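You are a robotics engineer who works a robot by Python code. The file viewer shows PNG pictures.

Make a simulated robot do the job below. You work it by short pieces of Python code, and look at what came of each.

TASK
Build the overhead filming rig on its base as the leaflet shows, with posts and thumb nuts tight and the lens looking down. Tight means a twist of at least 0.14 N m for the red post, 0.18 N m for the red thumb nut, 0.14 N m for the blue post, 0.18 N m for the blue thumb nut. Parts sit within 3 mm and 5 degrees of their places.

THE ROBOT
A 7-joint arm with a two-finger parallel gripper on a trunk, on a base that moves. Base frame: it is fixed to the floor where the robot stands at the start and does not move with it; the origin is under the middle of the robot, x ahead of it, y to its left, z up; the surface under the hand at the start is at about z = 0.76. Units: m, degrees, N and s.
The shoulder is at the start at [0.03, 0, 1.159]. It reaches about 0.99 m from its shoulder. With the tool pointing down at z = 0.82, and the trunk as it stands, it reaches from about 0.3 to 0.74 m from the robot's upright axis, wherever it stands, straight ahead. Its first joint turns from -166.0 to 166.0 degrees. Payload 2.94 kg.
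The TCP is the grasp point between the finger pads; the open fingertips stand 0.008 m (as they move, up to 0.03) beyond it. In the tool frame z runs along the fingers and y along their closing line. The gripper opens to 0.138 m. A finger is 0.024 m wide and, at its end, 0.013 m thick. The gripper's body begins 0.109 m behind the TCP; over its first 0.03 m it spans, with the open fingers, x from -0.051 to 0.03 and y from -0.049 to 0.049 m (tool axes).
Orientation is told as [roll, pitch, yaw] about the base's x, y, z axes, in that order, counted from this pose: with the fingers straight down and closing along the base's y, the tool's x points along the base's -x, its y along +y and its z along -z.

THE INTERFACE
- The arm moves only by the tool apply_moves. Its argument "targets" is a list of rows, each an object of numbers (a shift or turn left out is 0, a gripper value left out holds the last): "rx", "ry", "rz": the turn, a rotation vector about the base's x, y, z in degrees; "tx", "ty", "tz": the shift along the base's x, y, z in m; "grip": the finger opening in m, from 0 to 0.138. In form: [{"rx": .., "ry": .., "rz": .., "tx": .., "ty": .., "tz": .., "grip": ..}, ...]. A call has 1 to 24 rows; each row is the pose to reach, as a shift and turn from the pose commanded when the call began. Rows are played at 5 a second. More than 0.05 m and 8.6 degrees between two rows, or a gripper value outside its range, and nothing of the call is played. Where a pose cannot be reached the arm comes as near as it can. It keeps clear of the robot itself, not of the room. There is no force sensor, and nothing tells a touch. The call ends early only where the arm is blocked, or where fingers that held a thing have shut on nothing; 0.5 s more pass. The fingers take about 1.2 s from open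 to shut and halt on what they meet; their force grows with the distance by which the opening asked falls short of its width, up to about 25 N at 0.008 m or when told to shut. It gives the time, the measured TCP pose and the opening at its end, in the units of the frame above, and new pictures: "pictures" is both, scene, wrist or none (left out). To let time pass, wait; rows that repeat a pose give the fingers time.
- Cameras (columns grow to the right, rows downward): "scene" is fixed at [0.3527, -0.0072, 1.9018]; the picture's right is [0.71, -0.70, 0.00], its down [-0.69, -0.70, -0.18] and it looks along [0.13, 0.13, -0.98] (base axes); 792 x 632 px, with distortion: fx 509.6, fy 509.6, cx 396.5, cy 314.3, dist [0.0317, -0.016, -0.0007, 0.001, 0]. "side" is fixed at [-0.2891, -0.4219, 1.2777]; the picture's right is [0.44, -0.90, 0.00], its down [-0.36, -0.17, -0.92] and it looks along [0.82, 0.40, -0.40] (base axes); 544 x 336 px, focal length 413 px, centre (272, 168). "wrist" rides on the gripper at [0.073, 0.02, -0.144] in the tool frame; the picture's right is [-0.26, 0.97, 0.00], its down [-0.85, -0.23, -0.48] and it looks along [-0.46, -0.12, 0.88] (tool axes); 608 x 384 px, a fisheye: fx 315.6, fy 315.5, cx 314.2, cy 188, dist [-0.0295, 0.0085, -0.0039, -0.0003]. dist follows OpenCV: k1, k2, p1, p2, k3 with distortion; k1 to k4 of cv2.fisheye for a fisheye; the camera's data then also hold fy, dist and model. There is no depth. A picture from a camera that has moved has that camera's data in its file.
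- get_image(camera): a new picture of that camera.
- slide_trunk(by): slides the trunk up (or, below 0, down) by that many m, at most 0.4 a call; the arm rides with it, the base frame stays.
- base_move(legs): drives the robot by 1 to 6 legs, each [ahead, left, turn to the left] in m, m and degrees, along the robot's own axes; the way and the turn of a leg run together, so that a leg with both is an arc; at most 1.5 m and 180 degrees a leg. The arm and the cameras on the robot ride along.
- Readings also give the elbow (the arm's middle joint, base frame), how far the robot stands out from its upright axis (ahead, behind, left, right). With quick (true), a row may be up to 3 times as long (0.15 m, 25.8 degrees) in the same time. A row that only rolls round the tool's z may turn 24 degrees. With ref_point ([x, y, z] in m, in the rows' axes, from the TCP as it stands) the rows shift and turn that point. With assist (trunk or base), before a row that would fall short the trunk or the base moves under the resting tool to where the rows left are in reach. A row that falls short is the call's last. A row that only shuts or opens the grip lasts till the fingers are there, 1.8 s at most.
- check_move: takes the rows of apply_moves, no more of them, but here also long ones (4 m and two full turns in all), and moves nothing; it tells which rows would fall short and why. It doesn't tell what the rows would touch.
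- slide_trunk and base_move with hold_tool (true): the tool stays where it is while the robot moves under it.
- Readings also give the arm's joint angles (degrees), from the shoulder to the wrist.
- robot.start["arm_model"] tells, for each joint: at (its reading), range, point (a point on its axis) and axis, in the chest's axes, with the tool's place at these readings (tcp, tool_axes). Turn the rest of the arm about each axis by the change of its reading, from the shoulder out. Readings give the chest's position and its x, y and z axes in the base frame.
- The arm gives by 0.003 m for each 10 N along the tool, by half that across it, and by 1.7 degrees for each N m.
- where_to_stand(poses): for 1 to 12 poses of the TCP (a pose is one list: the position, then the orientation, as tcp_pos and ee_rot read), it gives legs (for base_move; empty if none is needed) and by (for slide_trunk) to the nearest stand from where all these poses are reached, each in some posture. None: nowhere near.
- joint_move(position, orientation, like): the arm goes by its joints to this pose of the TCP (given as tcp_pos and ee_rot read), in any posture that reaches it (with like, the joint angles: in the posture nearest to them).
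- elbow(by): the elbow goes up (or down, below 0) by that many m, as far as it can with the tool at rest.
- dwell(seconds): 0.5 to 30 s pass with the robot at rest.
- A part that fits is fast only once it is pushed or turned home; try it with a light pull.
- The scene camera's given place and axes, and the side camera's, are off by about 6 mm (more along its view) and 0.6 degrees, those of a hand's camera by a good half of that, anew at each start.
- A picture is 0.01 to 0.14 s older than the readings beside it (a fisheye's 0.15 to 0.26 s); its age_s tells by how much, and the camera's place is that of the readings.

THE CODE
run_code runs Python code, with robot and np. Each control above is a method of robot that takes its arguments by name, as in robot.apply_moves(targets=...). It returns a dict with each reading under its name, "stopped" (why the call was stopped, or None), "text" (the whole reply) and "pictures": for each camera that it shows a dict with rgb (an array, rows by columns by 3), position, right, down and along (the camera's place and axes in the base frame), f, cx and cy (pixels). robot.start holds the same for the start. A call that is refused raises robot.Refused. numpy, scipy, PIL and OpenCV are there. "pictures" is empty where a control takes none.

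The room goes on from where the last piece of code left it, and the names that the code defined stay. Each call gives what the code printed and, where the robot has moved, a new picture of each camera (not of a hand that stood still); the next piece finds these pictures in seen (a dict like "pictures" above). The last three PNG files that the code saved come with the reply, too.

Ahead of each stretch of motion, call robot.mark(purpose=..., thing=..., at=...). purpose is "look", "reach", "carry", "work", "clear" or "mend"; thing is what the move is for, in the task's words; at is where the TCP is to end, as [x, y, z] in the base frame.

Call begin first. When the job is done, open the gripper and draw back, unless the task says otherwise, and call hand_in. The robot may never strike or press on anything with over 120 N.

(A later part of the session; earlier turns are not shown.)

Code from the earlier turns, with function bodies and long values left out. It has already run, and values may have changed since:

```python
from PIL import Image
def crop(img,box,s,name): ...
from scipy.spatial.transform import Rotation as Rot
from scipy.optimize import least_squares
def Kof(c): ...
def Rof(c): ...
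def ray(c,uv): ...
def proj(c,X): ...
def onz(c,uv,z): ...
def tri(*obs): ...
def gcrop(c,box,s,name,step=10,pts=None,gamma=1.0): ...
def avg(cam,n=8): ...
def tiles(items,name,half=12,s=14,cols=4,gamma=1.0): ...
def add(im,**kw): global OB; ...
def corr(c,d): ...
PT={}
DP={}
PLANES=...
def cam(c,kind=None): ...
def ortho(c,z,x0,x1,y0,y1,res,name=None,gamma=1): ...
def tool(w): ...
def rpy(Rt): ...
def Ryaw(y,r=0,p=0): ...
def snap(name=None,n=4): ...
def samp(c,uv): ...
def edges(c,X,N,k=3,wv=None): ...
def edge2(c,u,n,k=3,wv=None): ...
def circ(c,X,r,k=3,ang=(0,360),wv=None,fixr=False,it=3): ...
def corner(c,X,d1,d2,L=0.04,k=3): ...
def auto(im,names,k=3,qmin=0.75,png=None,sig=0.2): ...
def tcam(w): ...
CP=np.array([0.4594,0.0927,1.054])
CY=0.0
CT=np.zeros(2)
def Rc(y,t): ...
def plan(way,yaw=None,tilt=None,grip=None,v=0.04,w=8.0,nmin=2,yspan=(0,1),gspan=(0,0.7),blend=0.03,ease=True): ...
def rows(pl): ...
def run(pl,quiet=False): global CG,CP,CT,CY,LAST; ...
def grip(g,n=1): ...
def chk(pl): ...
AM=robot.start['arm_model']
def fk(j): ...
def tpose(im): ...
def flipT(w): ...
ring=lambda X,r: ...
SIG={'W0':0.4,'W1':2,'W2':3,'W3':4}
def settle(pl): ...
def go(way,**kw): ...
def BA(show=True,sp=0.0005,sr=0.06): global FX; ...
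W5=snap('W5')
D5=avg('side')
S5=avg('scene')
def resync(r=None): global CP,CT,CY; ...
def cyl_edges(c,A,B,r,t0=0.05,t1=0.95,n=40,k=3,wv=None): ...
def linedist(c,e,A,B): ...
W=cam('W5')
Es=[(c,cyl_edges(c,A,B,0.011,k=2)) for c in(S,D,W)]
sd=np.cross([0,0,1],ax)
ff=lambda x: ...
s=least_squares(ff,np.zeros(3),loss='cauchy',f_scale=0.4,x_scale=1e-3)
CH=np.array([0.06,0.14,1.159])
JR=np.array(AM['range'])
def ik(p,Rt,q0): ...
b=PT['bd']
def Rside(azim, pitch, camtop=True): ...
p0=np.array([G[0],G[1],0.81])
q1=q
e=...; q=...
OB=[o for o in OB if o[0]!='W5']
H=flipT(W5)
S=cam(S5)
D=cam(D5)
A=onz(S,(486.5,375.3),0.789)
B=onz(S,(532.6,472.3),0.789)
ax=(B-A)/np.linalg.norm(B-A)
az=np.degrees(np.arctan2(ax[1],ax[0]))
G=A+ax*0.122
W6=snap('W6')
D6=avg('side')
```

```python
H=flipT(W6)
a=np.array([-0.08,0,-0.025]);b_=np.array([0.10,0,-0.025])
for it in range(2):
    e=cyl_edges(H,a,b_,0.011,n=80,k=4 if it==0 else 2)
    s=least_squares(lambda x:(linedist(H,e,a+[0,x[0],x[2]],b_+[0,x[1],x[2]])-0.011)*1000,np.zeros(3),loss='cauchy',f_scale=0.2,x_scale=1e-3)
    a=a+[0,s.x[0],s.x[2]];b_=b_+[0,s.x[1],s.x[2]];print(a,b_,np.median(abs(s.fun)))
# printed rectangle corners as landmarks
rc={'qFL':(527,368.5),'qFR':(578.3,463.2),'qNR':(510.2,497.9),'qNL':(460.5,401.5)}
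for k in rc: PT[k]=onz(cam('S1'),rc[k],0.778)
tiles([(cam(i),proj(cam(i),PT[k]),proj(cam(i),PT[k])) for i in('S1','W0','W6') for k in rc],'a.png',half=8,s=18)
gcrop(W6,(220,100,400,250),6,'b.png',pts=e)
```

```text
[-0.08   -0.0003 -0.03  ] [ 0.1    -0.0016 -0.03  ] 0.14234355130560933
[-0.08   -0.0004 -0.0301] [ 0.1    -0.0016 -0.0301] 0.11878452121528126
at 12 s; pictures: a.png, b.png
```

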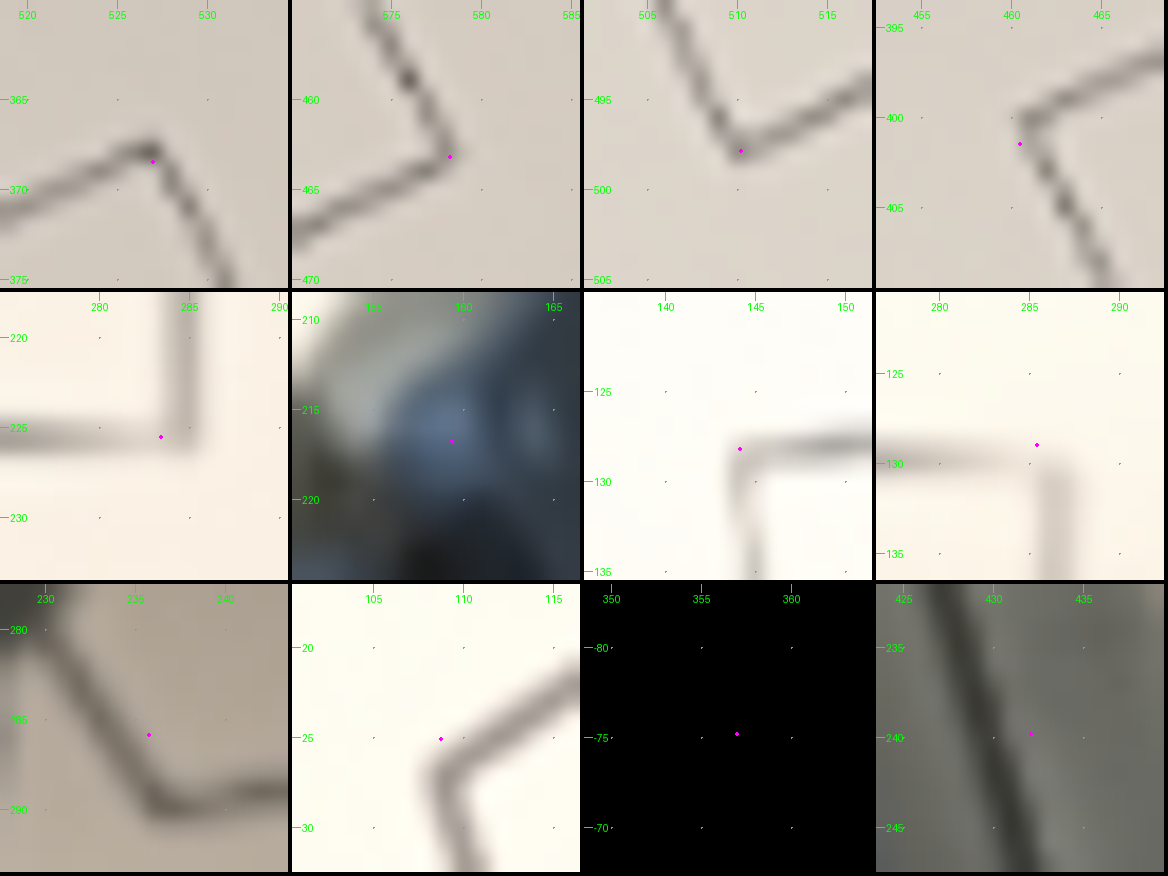

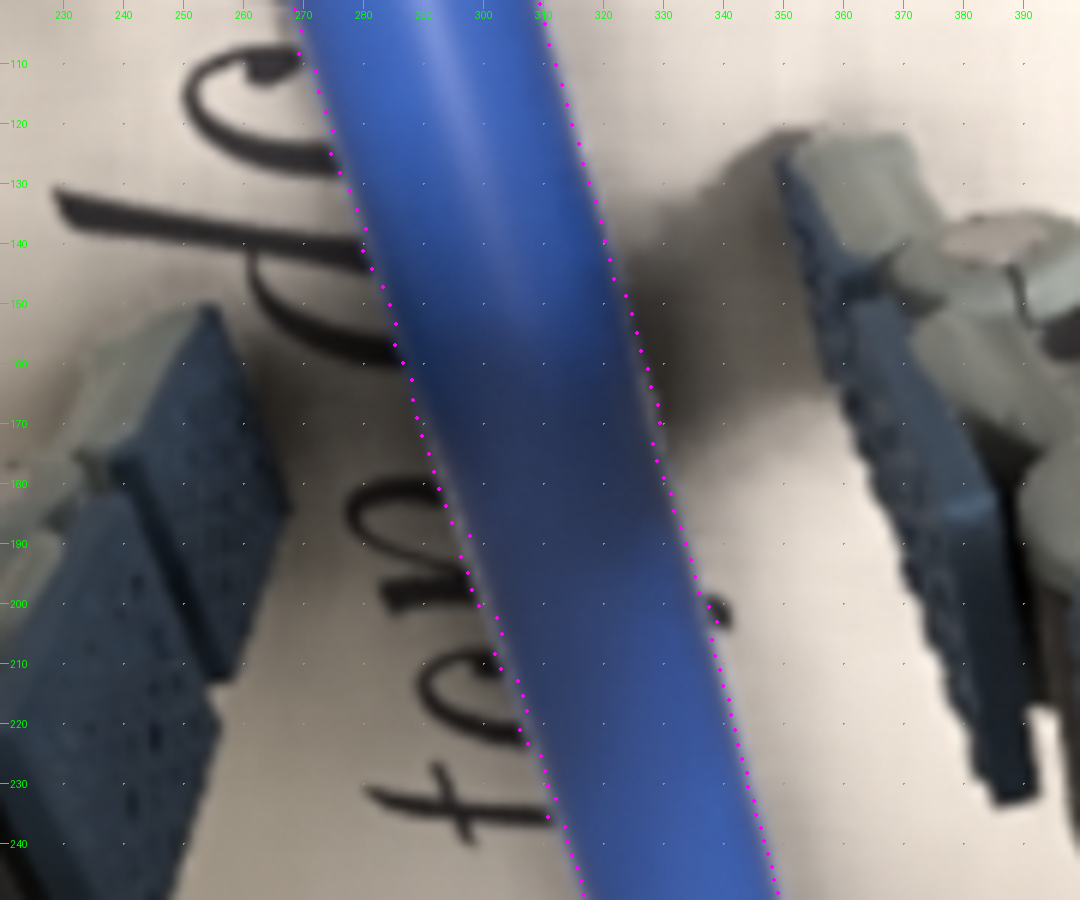

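```python
add('S1',qFL=(527.0,367.5,.3),qFR=(578.4,463.3,.3),qNR=(510.0,498.4,.3),qNL=(460.6,400.1,.3))
add('W0',qFL=(284.6,225.7,.3),qNR=(144.2,128.4,.3),qNL=(286.6,130.2,.3))
add('W6',qFL=(236.1,290.1,.3),qFR=(108.5,27.0,.3))
PLANES[0]+=list(rc)
f=circ(cam('W6'),PT['rd'],0.02,k=5,wv=(-1,.5,.5));print(f['q'],f['uv'],proj(cam('W6'),PT['rd']))
SIG['W6']=2
BA(['rd','bd','qFL']);p,Rt=tpose('W6');print(p,rpy(Rt))
c=cam('W6')
ed=np.vstack([np.linspace(PT[i],PT[j],60) for i,j in(('cFL','cFR'),('cNL','cNR'),('qFL','qFR'),('qNL','qNR'),('qFL','qNL'))]+[ring(PT['rd'],0.02)])
gcrop(W6,(40,0,520,340),2.8,'b.png',step=20,pts=proj(c,ed))
```

```text
0.43333333333333335 [348.3976 318.3394] [347.2305 315.9211]
cost 49.7 446
wrist [3.71 2.98 1.87] [-0.05  0.18  0.16] sd [0.2 0.5 1.3] [0.07 0.07 0.06]
 dp W1 [ 0.02  0.58 -0.67] [0.   0.02 0.08]
 dp W2 [-0.34 -0.32  1.52] [-0.04  0.11 -0.07]
 dp W3 [0.45 1.   2.3 ] [-0.02  0.09  0.07]
 dp W4 [-0.16  0.11 -0.14] [-0.    0.01 -0.02]
 dp W6 [-0.66 -1.12 -1.11] [-0.05  0.03  0.01]
bd [ 0.4371 -0.3937  0.7781] [0.7 1.1 1.6]
qFL [ 0.6062 -0.1477  0.778 ] [0.8 0.6 1.6]
rd [ 0.5497 -0.0618  0.7781] [0.6 0.4 1.6]
[ 0.4847 -0.2113  0.814 ] [ 0.0298  0.2061 69.4565]
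at 12 s; pictures: b.png
```

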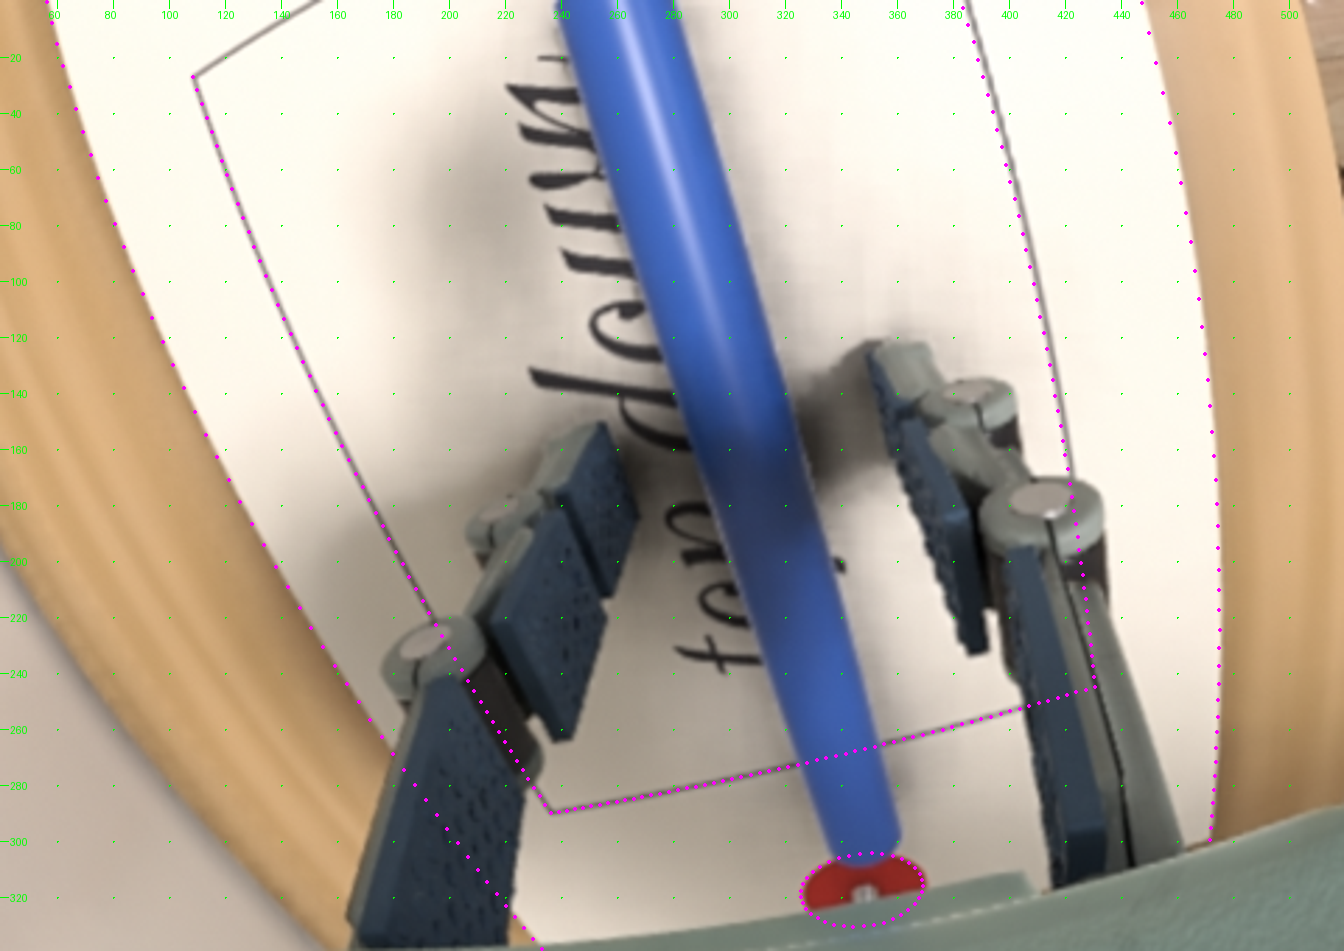

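```python
t=CP+[0.0004,0,-0.0035]
run([(t,CY,CT,0.035),(t,CY,CT,0.0)])
Wa=snap()
run([(t+[0,0,d],CY,CT,0.0) for d in(0.002,0.008,0.016,0.0197,0.02)])
Wb=snap();D6=avg('side')
def pair(ims,box,s,name,pts=None,gamma=1.0,step=10):
    T=[]
    for i,im in enumerate(ims):
        gcrop(im,box,s,'_t.bmp',pts=None if pts is None else pts[i],gamma=gamma,step=step);T.append(Image.open('_t.bmp').copy())
    M=Image.new('RGB',((T[0].width+4)*len(T),T[0].height))
    for i,t_ in enumerate(T):M.paste(t_,(i*(t_.width+4),0))
    M.save(name)
pair([Wa,Wb],(230,90,400,330),4,'a.png',gamma=0.7)
gcrop(D6,(290,180,400,265),11,'c.png')
```

```text
t 13.2 cmd [ 0.4865 -0.2108  0.8095] 69.2 err cam [-0.6 -0.   2.1] [-0.12  0.1   0.26] read [-0.1 -0.6 -0.6] [0.1, 0.2, 69.4] open 0.0221 j [42.2, 52.1, 0.9, 93.9, -1.5, 34.0, -109.9] trunk 0.075
tool [ 0.4859 -0.2108  0.8116] [ 0.05  0.14 69.46]
t 14.4 cmd [ 0.4865 -0.2108  0.8295] 69.2 err cam [-1.4 -1.1  0.4] [-0.23  0.04  0.14] read [-0.3 -1.1 -0.8] [0.0, 0.2, 69.4] open 0.0221 j [42.3, 49.7, 1.0, 94.6, -1.7, 35.7, -109.8] trunk 0.075
tool [ 0.485  -0.2119  0.8299] [-0.04  0.23 69.34]
at 14 s; pictures: scene, wrist, side, a.png, c.png
```

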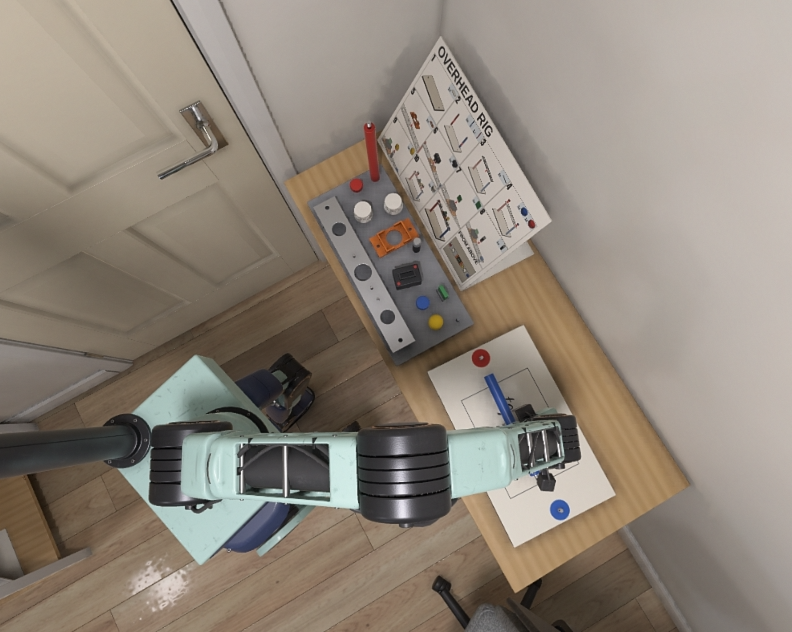

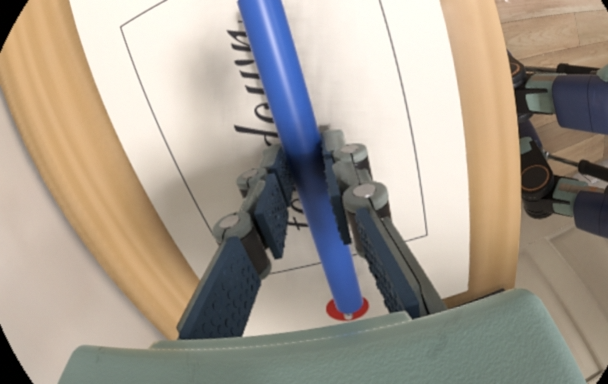

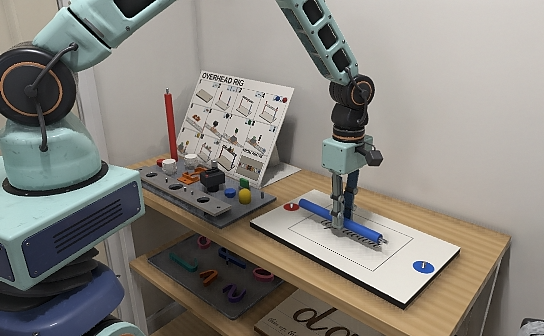

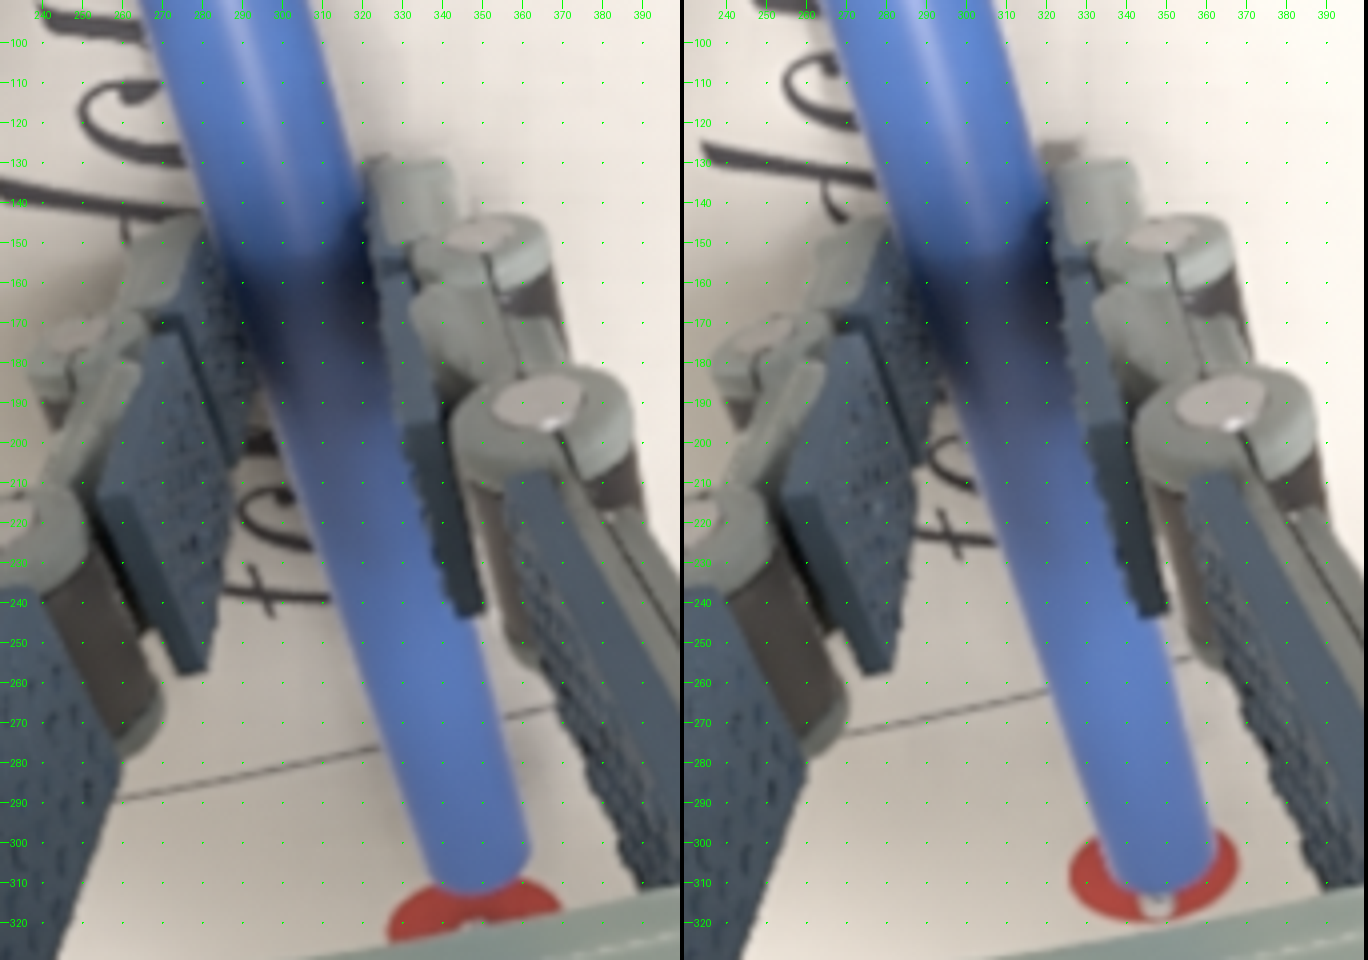

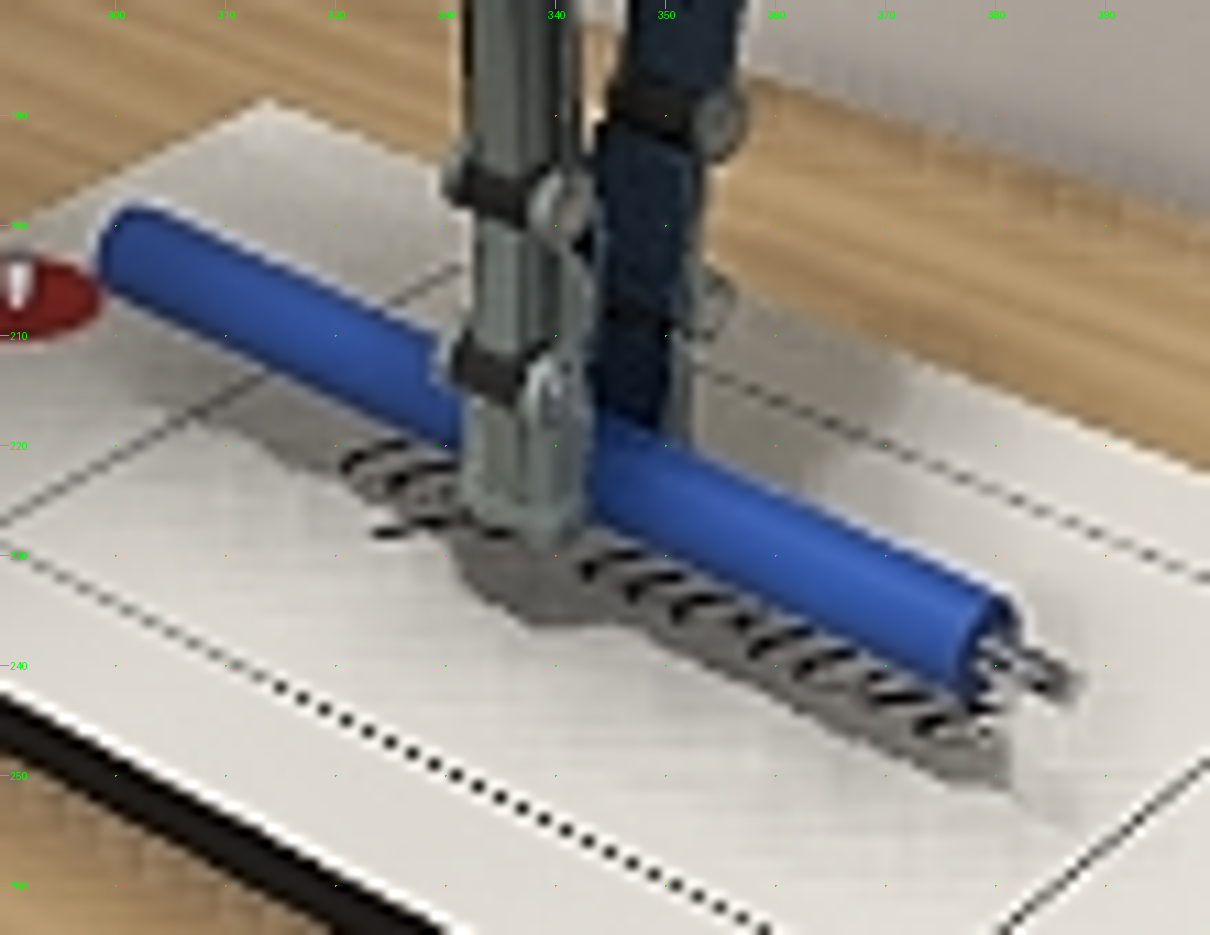

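```python
CR=Rc(CY,CT)
def rows2(pl):
    R=[]
    for p,Rr,g in pl:
        rv=np.degrees(Rot.from_matrix(Rr@CR.T).as_rotvec());d=p-CP
        row=dict(tx=d[0],ty=d[1],tz=d[2],rx=rv[0],ry=rv[1],rz=rv[2])
        if g is not None: row['grip']=g
        R.append({k:float(x) for k,x in row.items()})
    return R
def run2(pl):
    global CP,CR,LAST
    while pl:
        ch,pl=pl[:24],pl[24:]
        r=robot.apply_moves(targets=rows2(ch),pictures='wrist');LAST=r
        CP,CR=ch[-1][0].copy(),ch[-1][1]
        p,Rt=tool(r['pictures']['wrist']);er=np.degrees(Rot.from_matrix(Rt@CR.T).as_rotvec())
        print('t',r['time'],'cmd',CP,'err cam',((p-CP)*1000).round(1),er.round(2),'read',((np.array(r['tcp_pos'])-CP)*1000).round(1),'open',r['opening'],'j',r['joint angles'],'elbow',r['elbow'],'trunk',r['trunk travel left (down, up)'][1])
        if r['stopped']: print('STOPPED',r['text']); raise RuntimeError('stopped')
    return r
PB=np.array([-0.122,0,0.0205]);b=PT['bd']
def ease(n):
    k=np.arange(n)+.5; sp=np.minimum(1,np.minimum(k,n-k)/3); return np.cumsum(sp)/sp.sum()
def upright(azf,n=20):
    b0=CP+CR@PB;b1=np.array([b[0],b[1],0.81])
    return [(b0+(b1-b0)*t-Rside(az+(azf-az)*t,90*t)@PB,Rside(az+(azf-az)*t,90*t),0.0) for t in ease(n)]
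for azf in(-110,-90,-75,-60,-40,-20):
    pl=upright(azf,12)
    pl+=[(np.array([b[0],b[1],0.785])-Rside(a,90)@PB,Rside(a,90),0.0) for a in np.linspace(azf,-135,12)]
    print(azf,robot.check_move(targets=rows2(pl))['text'])
```

```text
-110 every row is in reach
-90 every row is in reach
-75 every row is in reach
-60 every row is in reach
-40 would fall short: row 20, 21, 22, 23, 24 (row 20: joint 7 at its end (1 is at the shoulder); short by 0.003 m and 9.0 degrees; another posture of the arm reaches the last pose; with assist the robot looks for a place from which the rows are in reach)
-20 would fall short: row 21, 22, 23, 24 (row 21: joint 7 at its end (1 is at the shoulder); short by 0.004 m and 13.0 degrees; another posture of the arm reaches the last pose; with assist the robot looks for a place from which the rows are in reach)
at 14 s; pictures: scene, wrist, side
```

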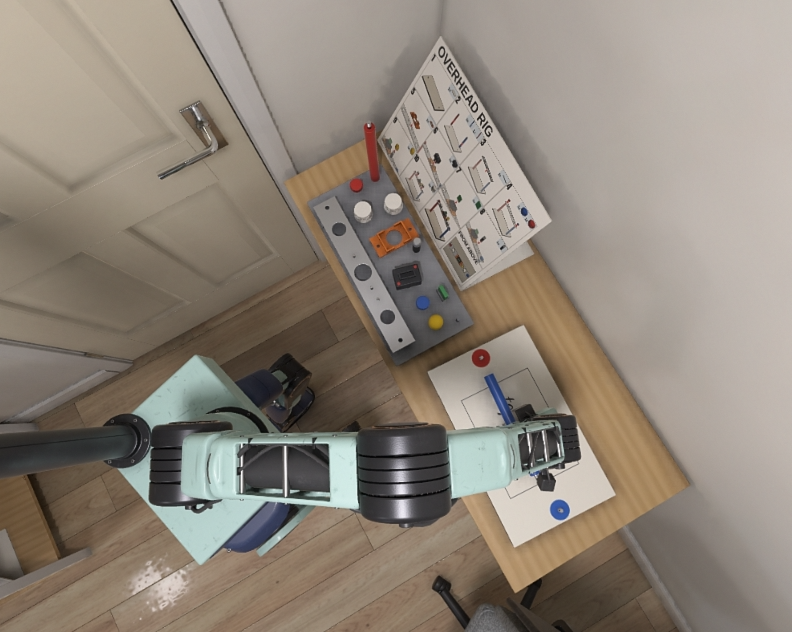

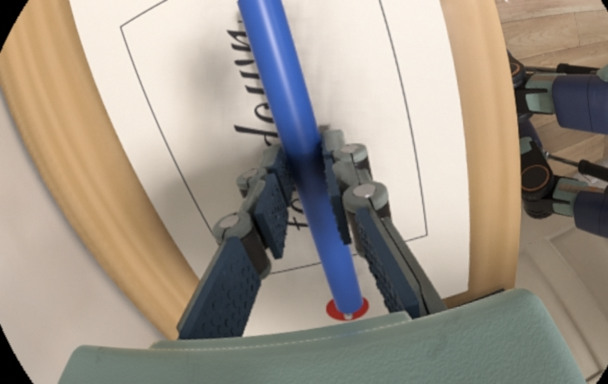

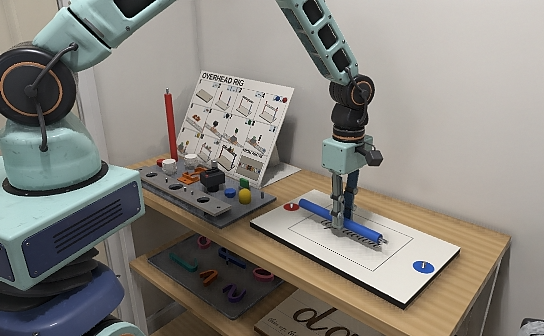

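```python
AZ=-62
pl=upright(AZ,22);pl.append(pl[-1])
robot.mark(purpose='mend',thing='blue post',at=list(pl[-1][0]))
run2(pl)
Wc=snap();D7=avg('side');S7=avg('scene')
pair([Wb,Wc],(230,90,400,330),4,'a.png',gamma=0.7)
gcrop(D7,(380,140,480,285),8,'b.png')
gcrop(S7,(520,470,640,570),10,'c.png')
```

```text
t 19.1 cmd [ 0.4275 -0.3756  0.932 ] err cam [-1.8 -1.8 -0.6] [-0.02  0.24 -0.03] read [-0.  -0.7 -0.9] open 0.0221 j [-15.5, 115.9, -65.4, 120.1, 39.6, -50.3, -98.1] elbow [0.406, 0.1961, 0.9865] trunk 0.075
tool [ 0.4258 -0.3774  0.9314] [  66.12   89.76 -175.91]
at 19 s; pictures: scene, wrist, side, a.png, b.png, c.png
```

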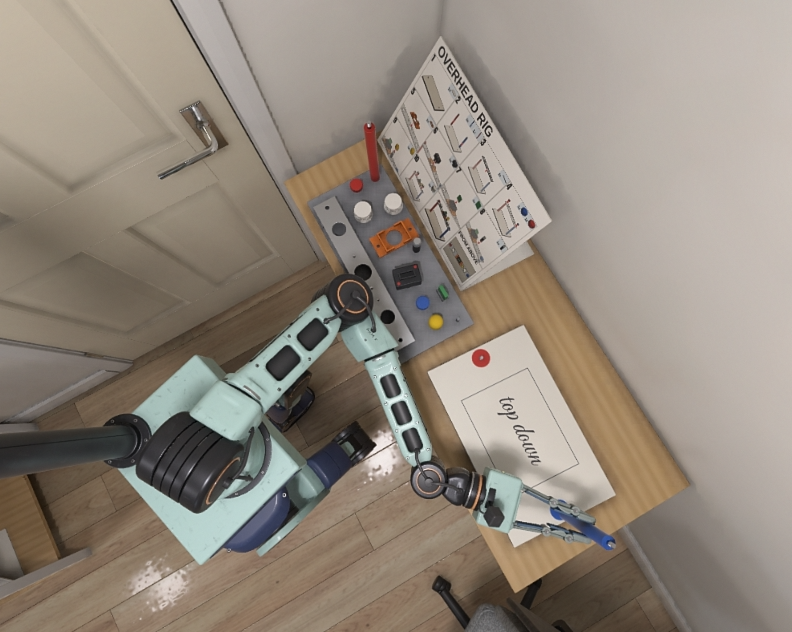

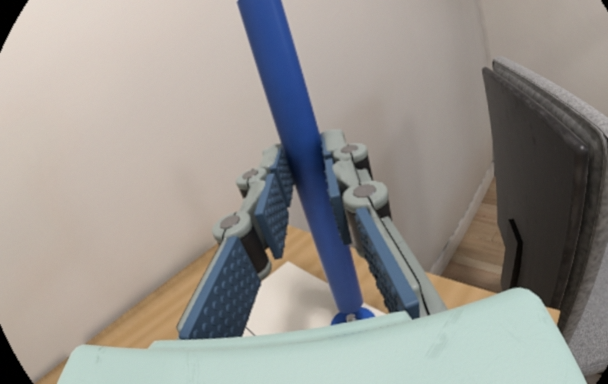

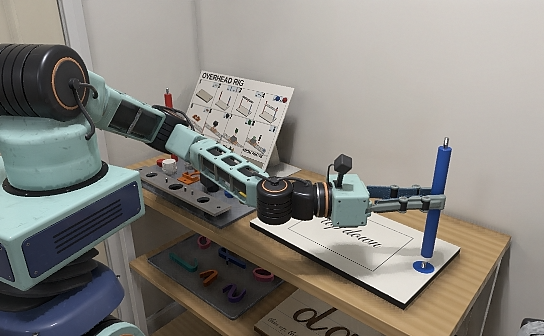

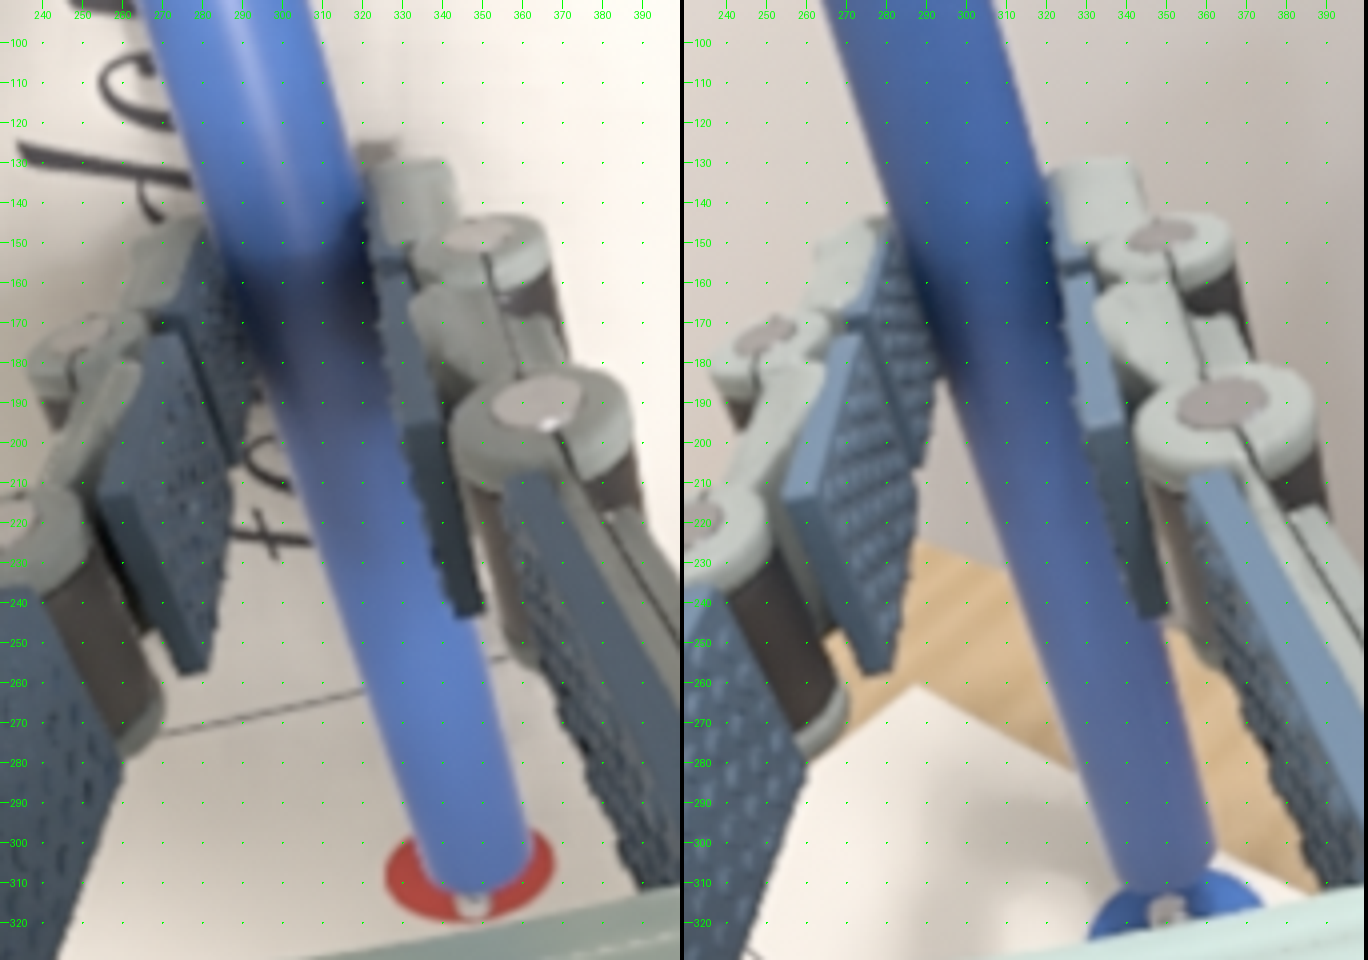

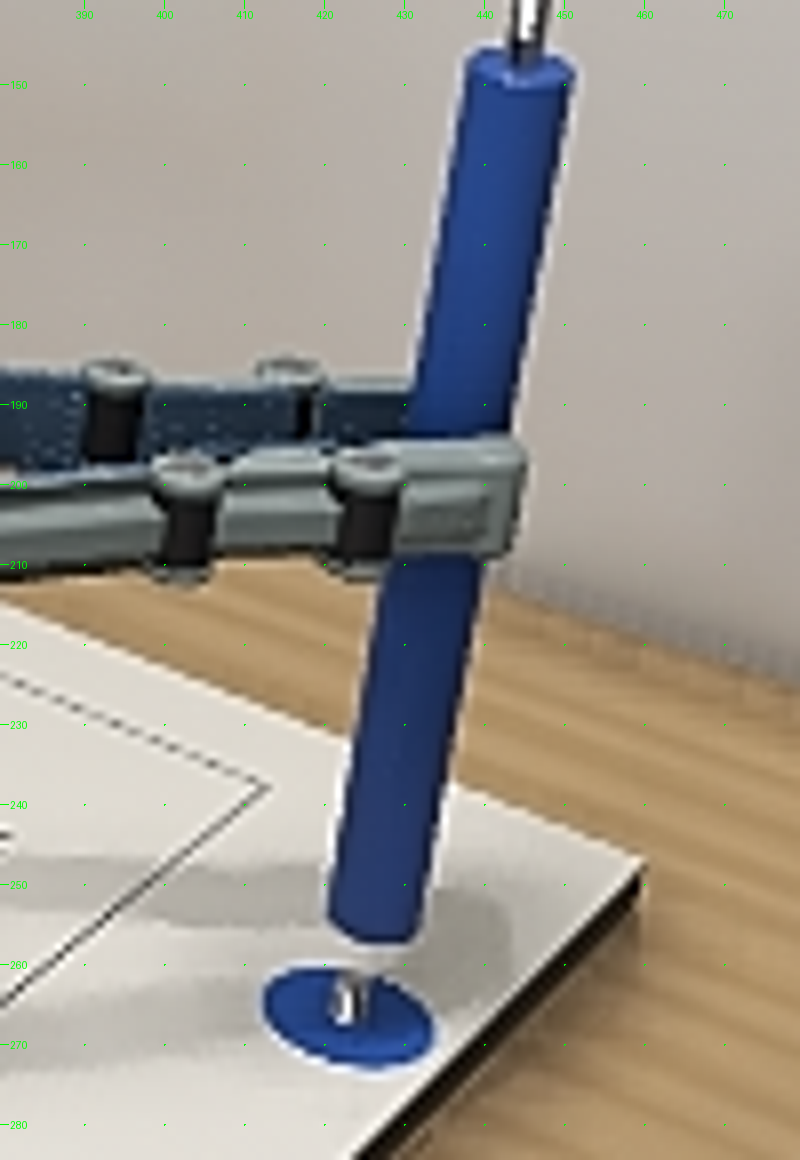

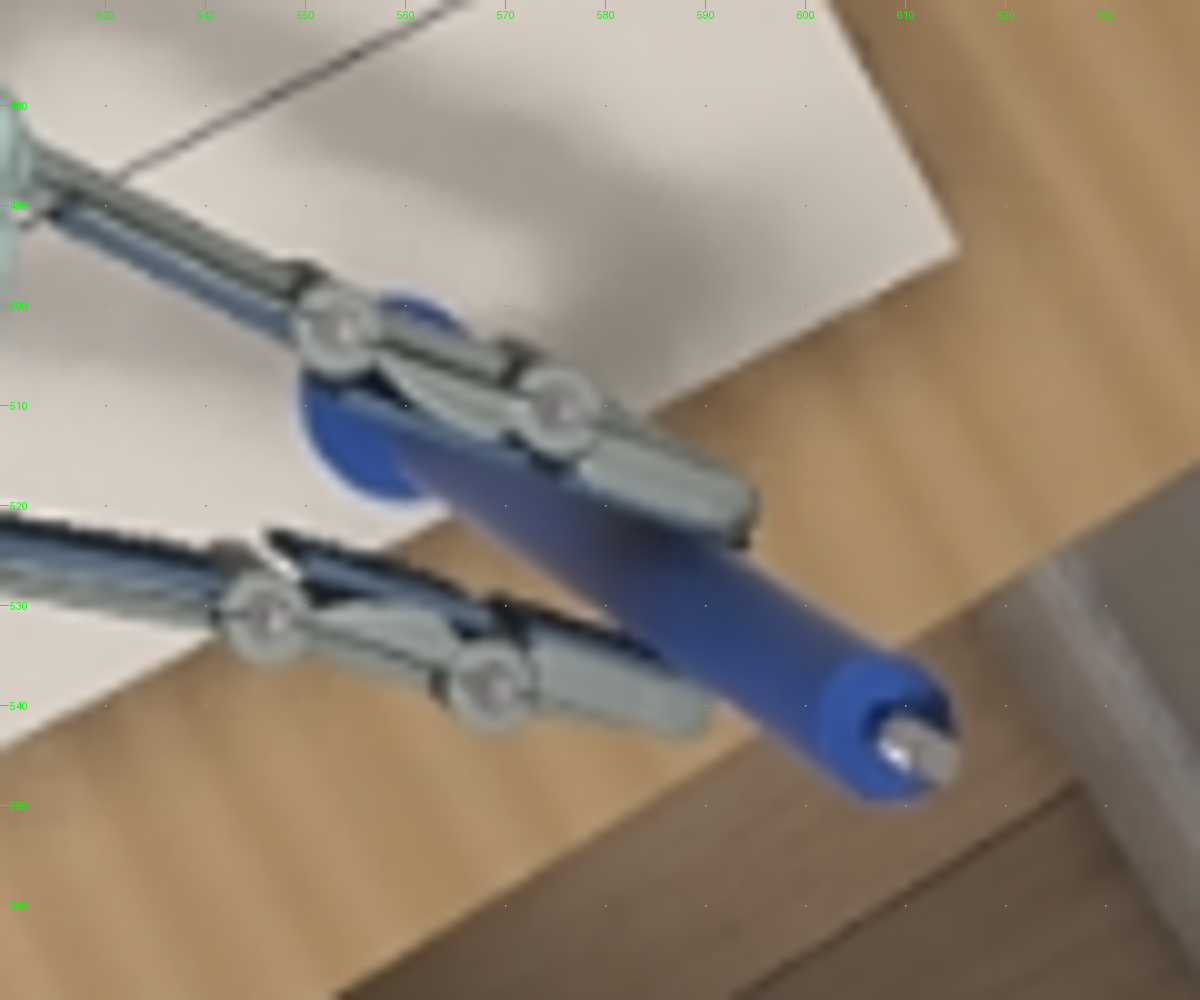

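```python
def fitpost(cs,A,B,spans,k=3,r=0.011):
    A=np.array(A,float);B=np.array(B,float)
    for it in range(2):
        Es=[np.vstack([cyl_edges(c,A,B,r,t0,t1,n=int(80*(t1-t0))+3,k=k if it==0 else 1.5) for t0,t1 in sp]) for c,sp in zip(cs,spans)]
        px=[np.linalg.norm(c['position']-A)/c['f'] for c in cs]
        ff=lambda x:np.concatenate([(linedist(c,e,A+[x[0],x[1],0],B+[x[2],x[3],0])-r-x[4+i])/px[i] for i,(c,e) in enumerate(zip(cs,Es))]+[x[4:]*500,x[:4]*5])
        s=least_squares(ff,np.zeros(4+len(cs)),loss='cauchy',f_scale=0.3,x_scale=1e-3)
        A[:2]+=s.x[:2];B[:2]+=s.x[2:4]
    return A,B,s.x[4:],Es
S=cam(S7);D=cam(D7)
A,B,dr,Es=fitpost([S,D],[b[0],b[1],0.81],[b[0],b[1],1.03],[[(0.05,0.45),(0.7,0.95)],[(0.03,0.42),(0.68,0.97)]])
print(A,B,dr,'stud',b)
f=circ(S,B,0.011,k=2);g=circ(D,B,0.011,k=1.5);print(f['X'],f['q'],g['X'],g['q'],tri((S,f['uv']),(D,g['uv'])))
for c in(cam('S'),cam('D'),D): f=circ(c,b,0.02,k=1.5);print(f['X'],f['q'],f['uv']-proj(c,b))
H=flipT(Wc)
a=np.array([-0.08,0,-0.02]);b_=np.array([0.118,0,-0.02])
for it in range(2):
    e=np.vstack([cyl_edges(H,a,b_,0.011,t0,t1,n=50,k=4 if it==0 else 2) for t0,t1 in((0,0.32),(0.55,1))])
    s=least_squares(lambda x:(linedist(H,e,a+[0,x[0],x[2]],b_+[0,x[1],x[3]])-0.011)*1000,np.zeros(4),loss='cauchy',f_scale=0.2,x_scale=1e-3)
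    a=a+[0,s.x[0],s.x[2]];b_=b_+[0,s.x[1],s.x[3]]
print(a,b_,np.median(abs(s.fun)))
W=cam(Wc)
tiles([(D,proj(D,A),proj(D,np.vstack([ring(A,0.011),ring(b,0.02),ring(b+[0,0,0.012],0.004)]))),(D,proj(D,B),proj(D,ring(B,0.011))),(S,proj(S,B),proj(S,ring(B,0.011))),(W,proj(W,A)+[0,8],proj(W,np.vstack([ring(A,0.011),ring(b,0.02),ring(b+[0,0,0.012],0.004)])))],'a.png',half=22,s=12,cols=2)
print(proj(W,PT['cFR']),corner(W,PT['cFR'],PT['cFL']-PT['cFR'],PT['cNR']-PT['cFR'])['uv'])
```

```text
[ 0.4347 -0.3954  0.81  ] [ 0.435  -0.3958  1.03  ] [-0.001  -0.0003] stud [ 0.4371 -0.3937  0.7781]
[ 0.4351 -0.3952  1.03  ] 0.75 [ 0.4298 -0.3959  1.03  ] 0.55 (array([ 0.4352, -0.3959,  1.0282]), [array([-0.1, -0.1]), array([ 0.1, -0. ])])
[ 0.4369 -0.3939  0.7781] 1.0 [-0.0158  0.1195]
[ 0.4378 -0.3935  0.7781] 1.0 [-0.0594 -0.2115]
[ 0.4378 -0.3935  0.7781] 0.9833333333333333 [-0.0633 -0.2136]
[-0.08    0.0003 -0.0237] [ 0.118  -0.0012 -0.0275] 0.054386011165460935
[288.1649 260.0776] [287.5077 260.583 ]
at 19 s; pictures: a.png
```

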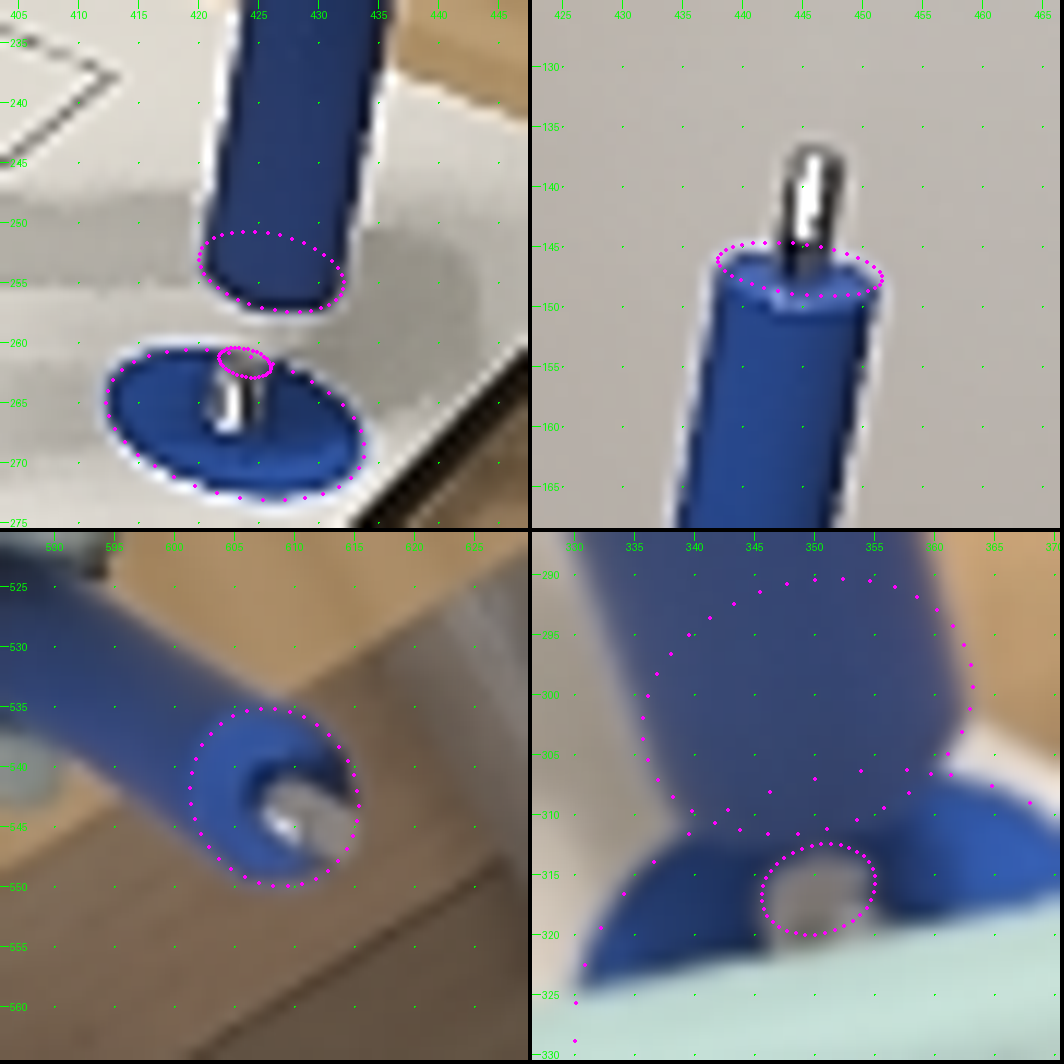

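```python
d=np.array([0.0023,0.0018,-0.017])
p0=CP.copy()
run2([(p0+d*[u,u,t],CR,0.0) for u,t in((.5,.25),(1,.7),(1,.98),(1,1))])
Wc=snap();D7=avg('side');S7=avg('scene');S=cam(S7);D=cam(D7);W=cam(Wc)
def postcheck(zb,sS=[(0.15,0.45),(0.7,0.95)],sD=[(0.06,0.42),(0.68,0.97)],png='a.png'):
    global A,B,S,D,W
    S=cam(avg('scene',4));D=cam(avg('side',4));W=cam(avg('wrist',4))
    A,B,dr,Es=fitpost([S,D],[b[0],b[1],zb],[b[0],b[1],zb+0.22],[sS,sD],k=2)
    f=circ(S,B,0.011,k=2);g=circ(D,B,0.011,k=1.5)
    print('foot-stud',((A-b)[:2]*1000).round(1),'top-stud',((B-b)[:2]*1000).round(1),'top',tri((S,f['uv']),(D,g['uv']))[0] if f and g else None)
    tiles([(D,proj(D,A),proj(D,np.vstack([ring(A,0.011),ring(b,0.02)]))),(D,proj(D,B),proj(D,ring(B,0.011))),(S,proj(S,B),proj(S,ring(B,0.011))),(W,proj(W,A),proj(W,np.vstack([ring([b[0],b[1],zb],0.011),ring(b,0.02)])))],png,half=22,s=11,cols=2)
postcheck(0.792)
```

```text
t 20.2 cmd [ 0.4298 -0.3738  0.915 ] err cam [-1.2 -1.4 -0.4] [ 0.03  0.3  -0.1 ] read [-0.  -1.9  0.2] open 0.0221 j [-12.5, 111.2, -61.1, 118.2, 42.7, -54.0, -106.4] elbow [0.4202, 0.1837, 1.0151] trunk 0.075
tool [ 0.4286 -0.3752  0.9146] [ 55.74  89.7  173.64]
foot-stud [-1.5 -0.6] top-stud [-0.6 -1.1] top [ 0.4367 -0.3948  1.0117]
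at 20 s; pictures: scene, wrist, side, a.png
```

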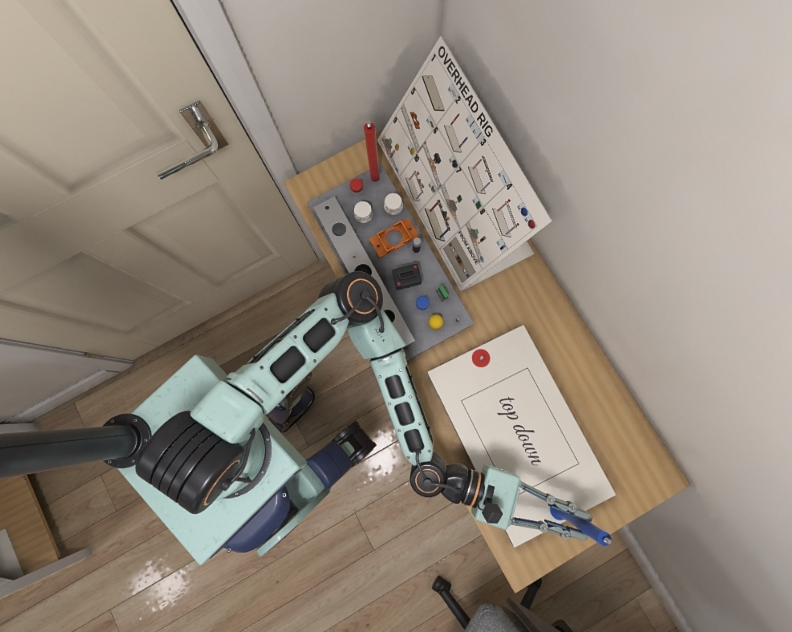

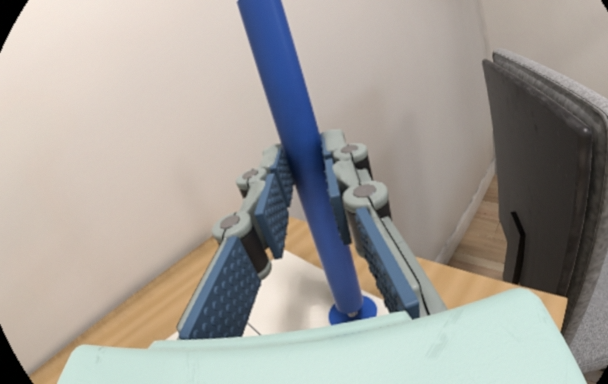

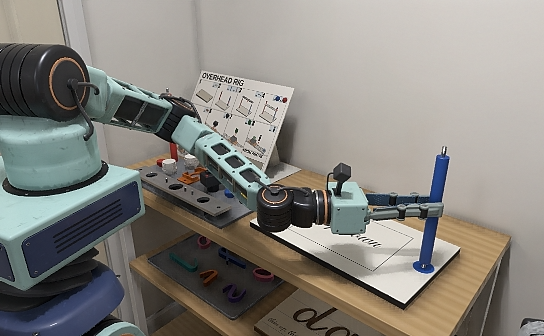

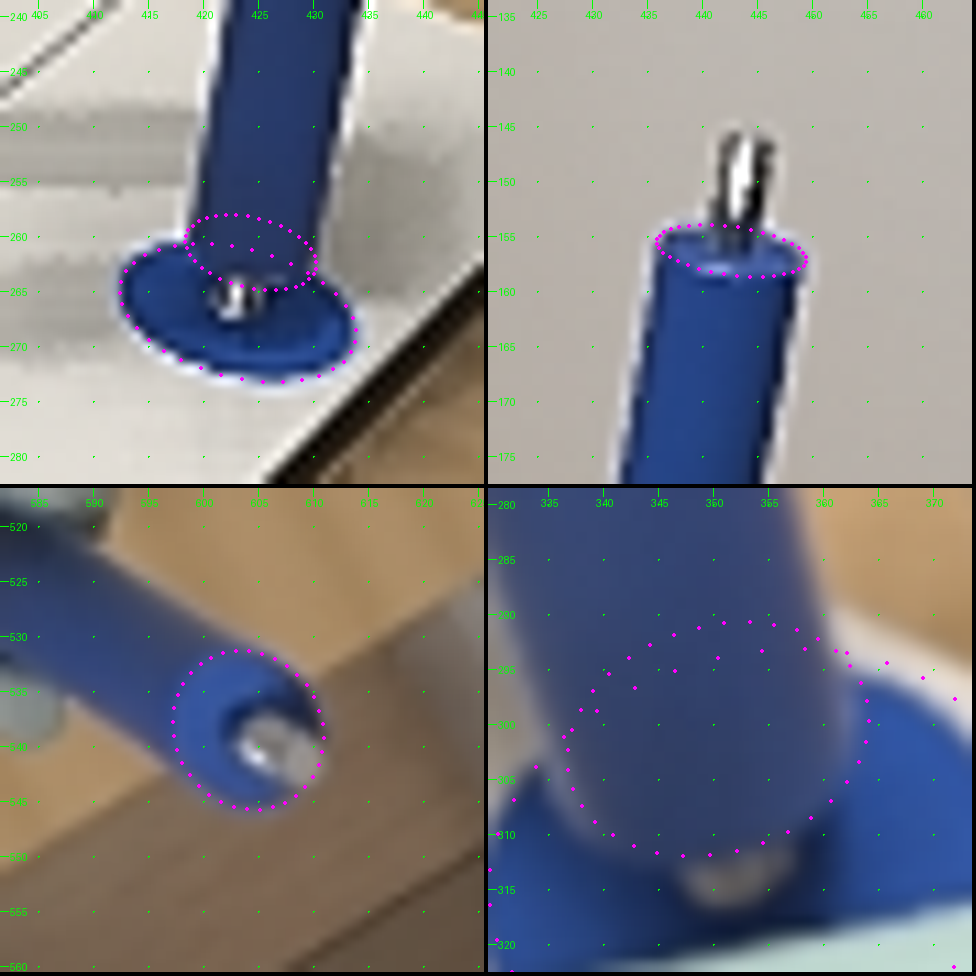

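```python
robot.mark(purpose='work',thing='blue post',at=list(CP+[0,0,-0.007]))
Wprev=W
d=np.array([0.0002,0.0005,-0.007]);p0=CP.copy()
run2([(p0+d*[u,u,t],CR,0.0) for u,t in((1,.2),(1,.6),(1,.98),(1,1))])
postcheck(0.785)
pair([Wprev,W],(320,270,385,330),10,'b.png',gamma=0.6,step=5)
```

```text
t 21.3 cmd [ 0.43   -0.3733  0.908 ] err cam [-3.4 -1.3 -0.4] [-0.02  0.21 -0.19] read [-1.6 -1.8 -1.1] open 0.0221 j [-8.7, 105.8, -57.0, 117.4, 43.5, -58.9, -113.6] elbow [0.433, 0.1643, 1.0444] trunk 0.075
foot-stud [-2.2  0.2] top-stud [-1.   0.2] top [ 0.436  -0.3934  1.0037]
at 21 s; pictures: scene, wrist, side, a.png, b.png
```

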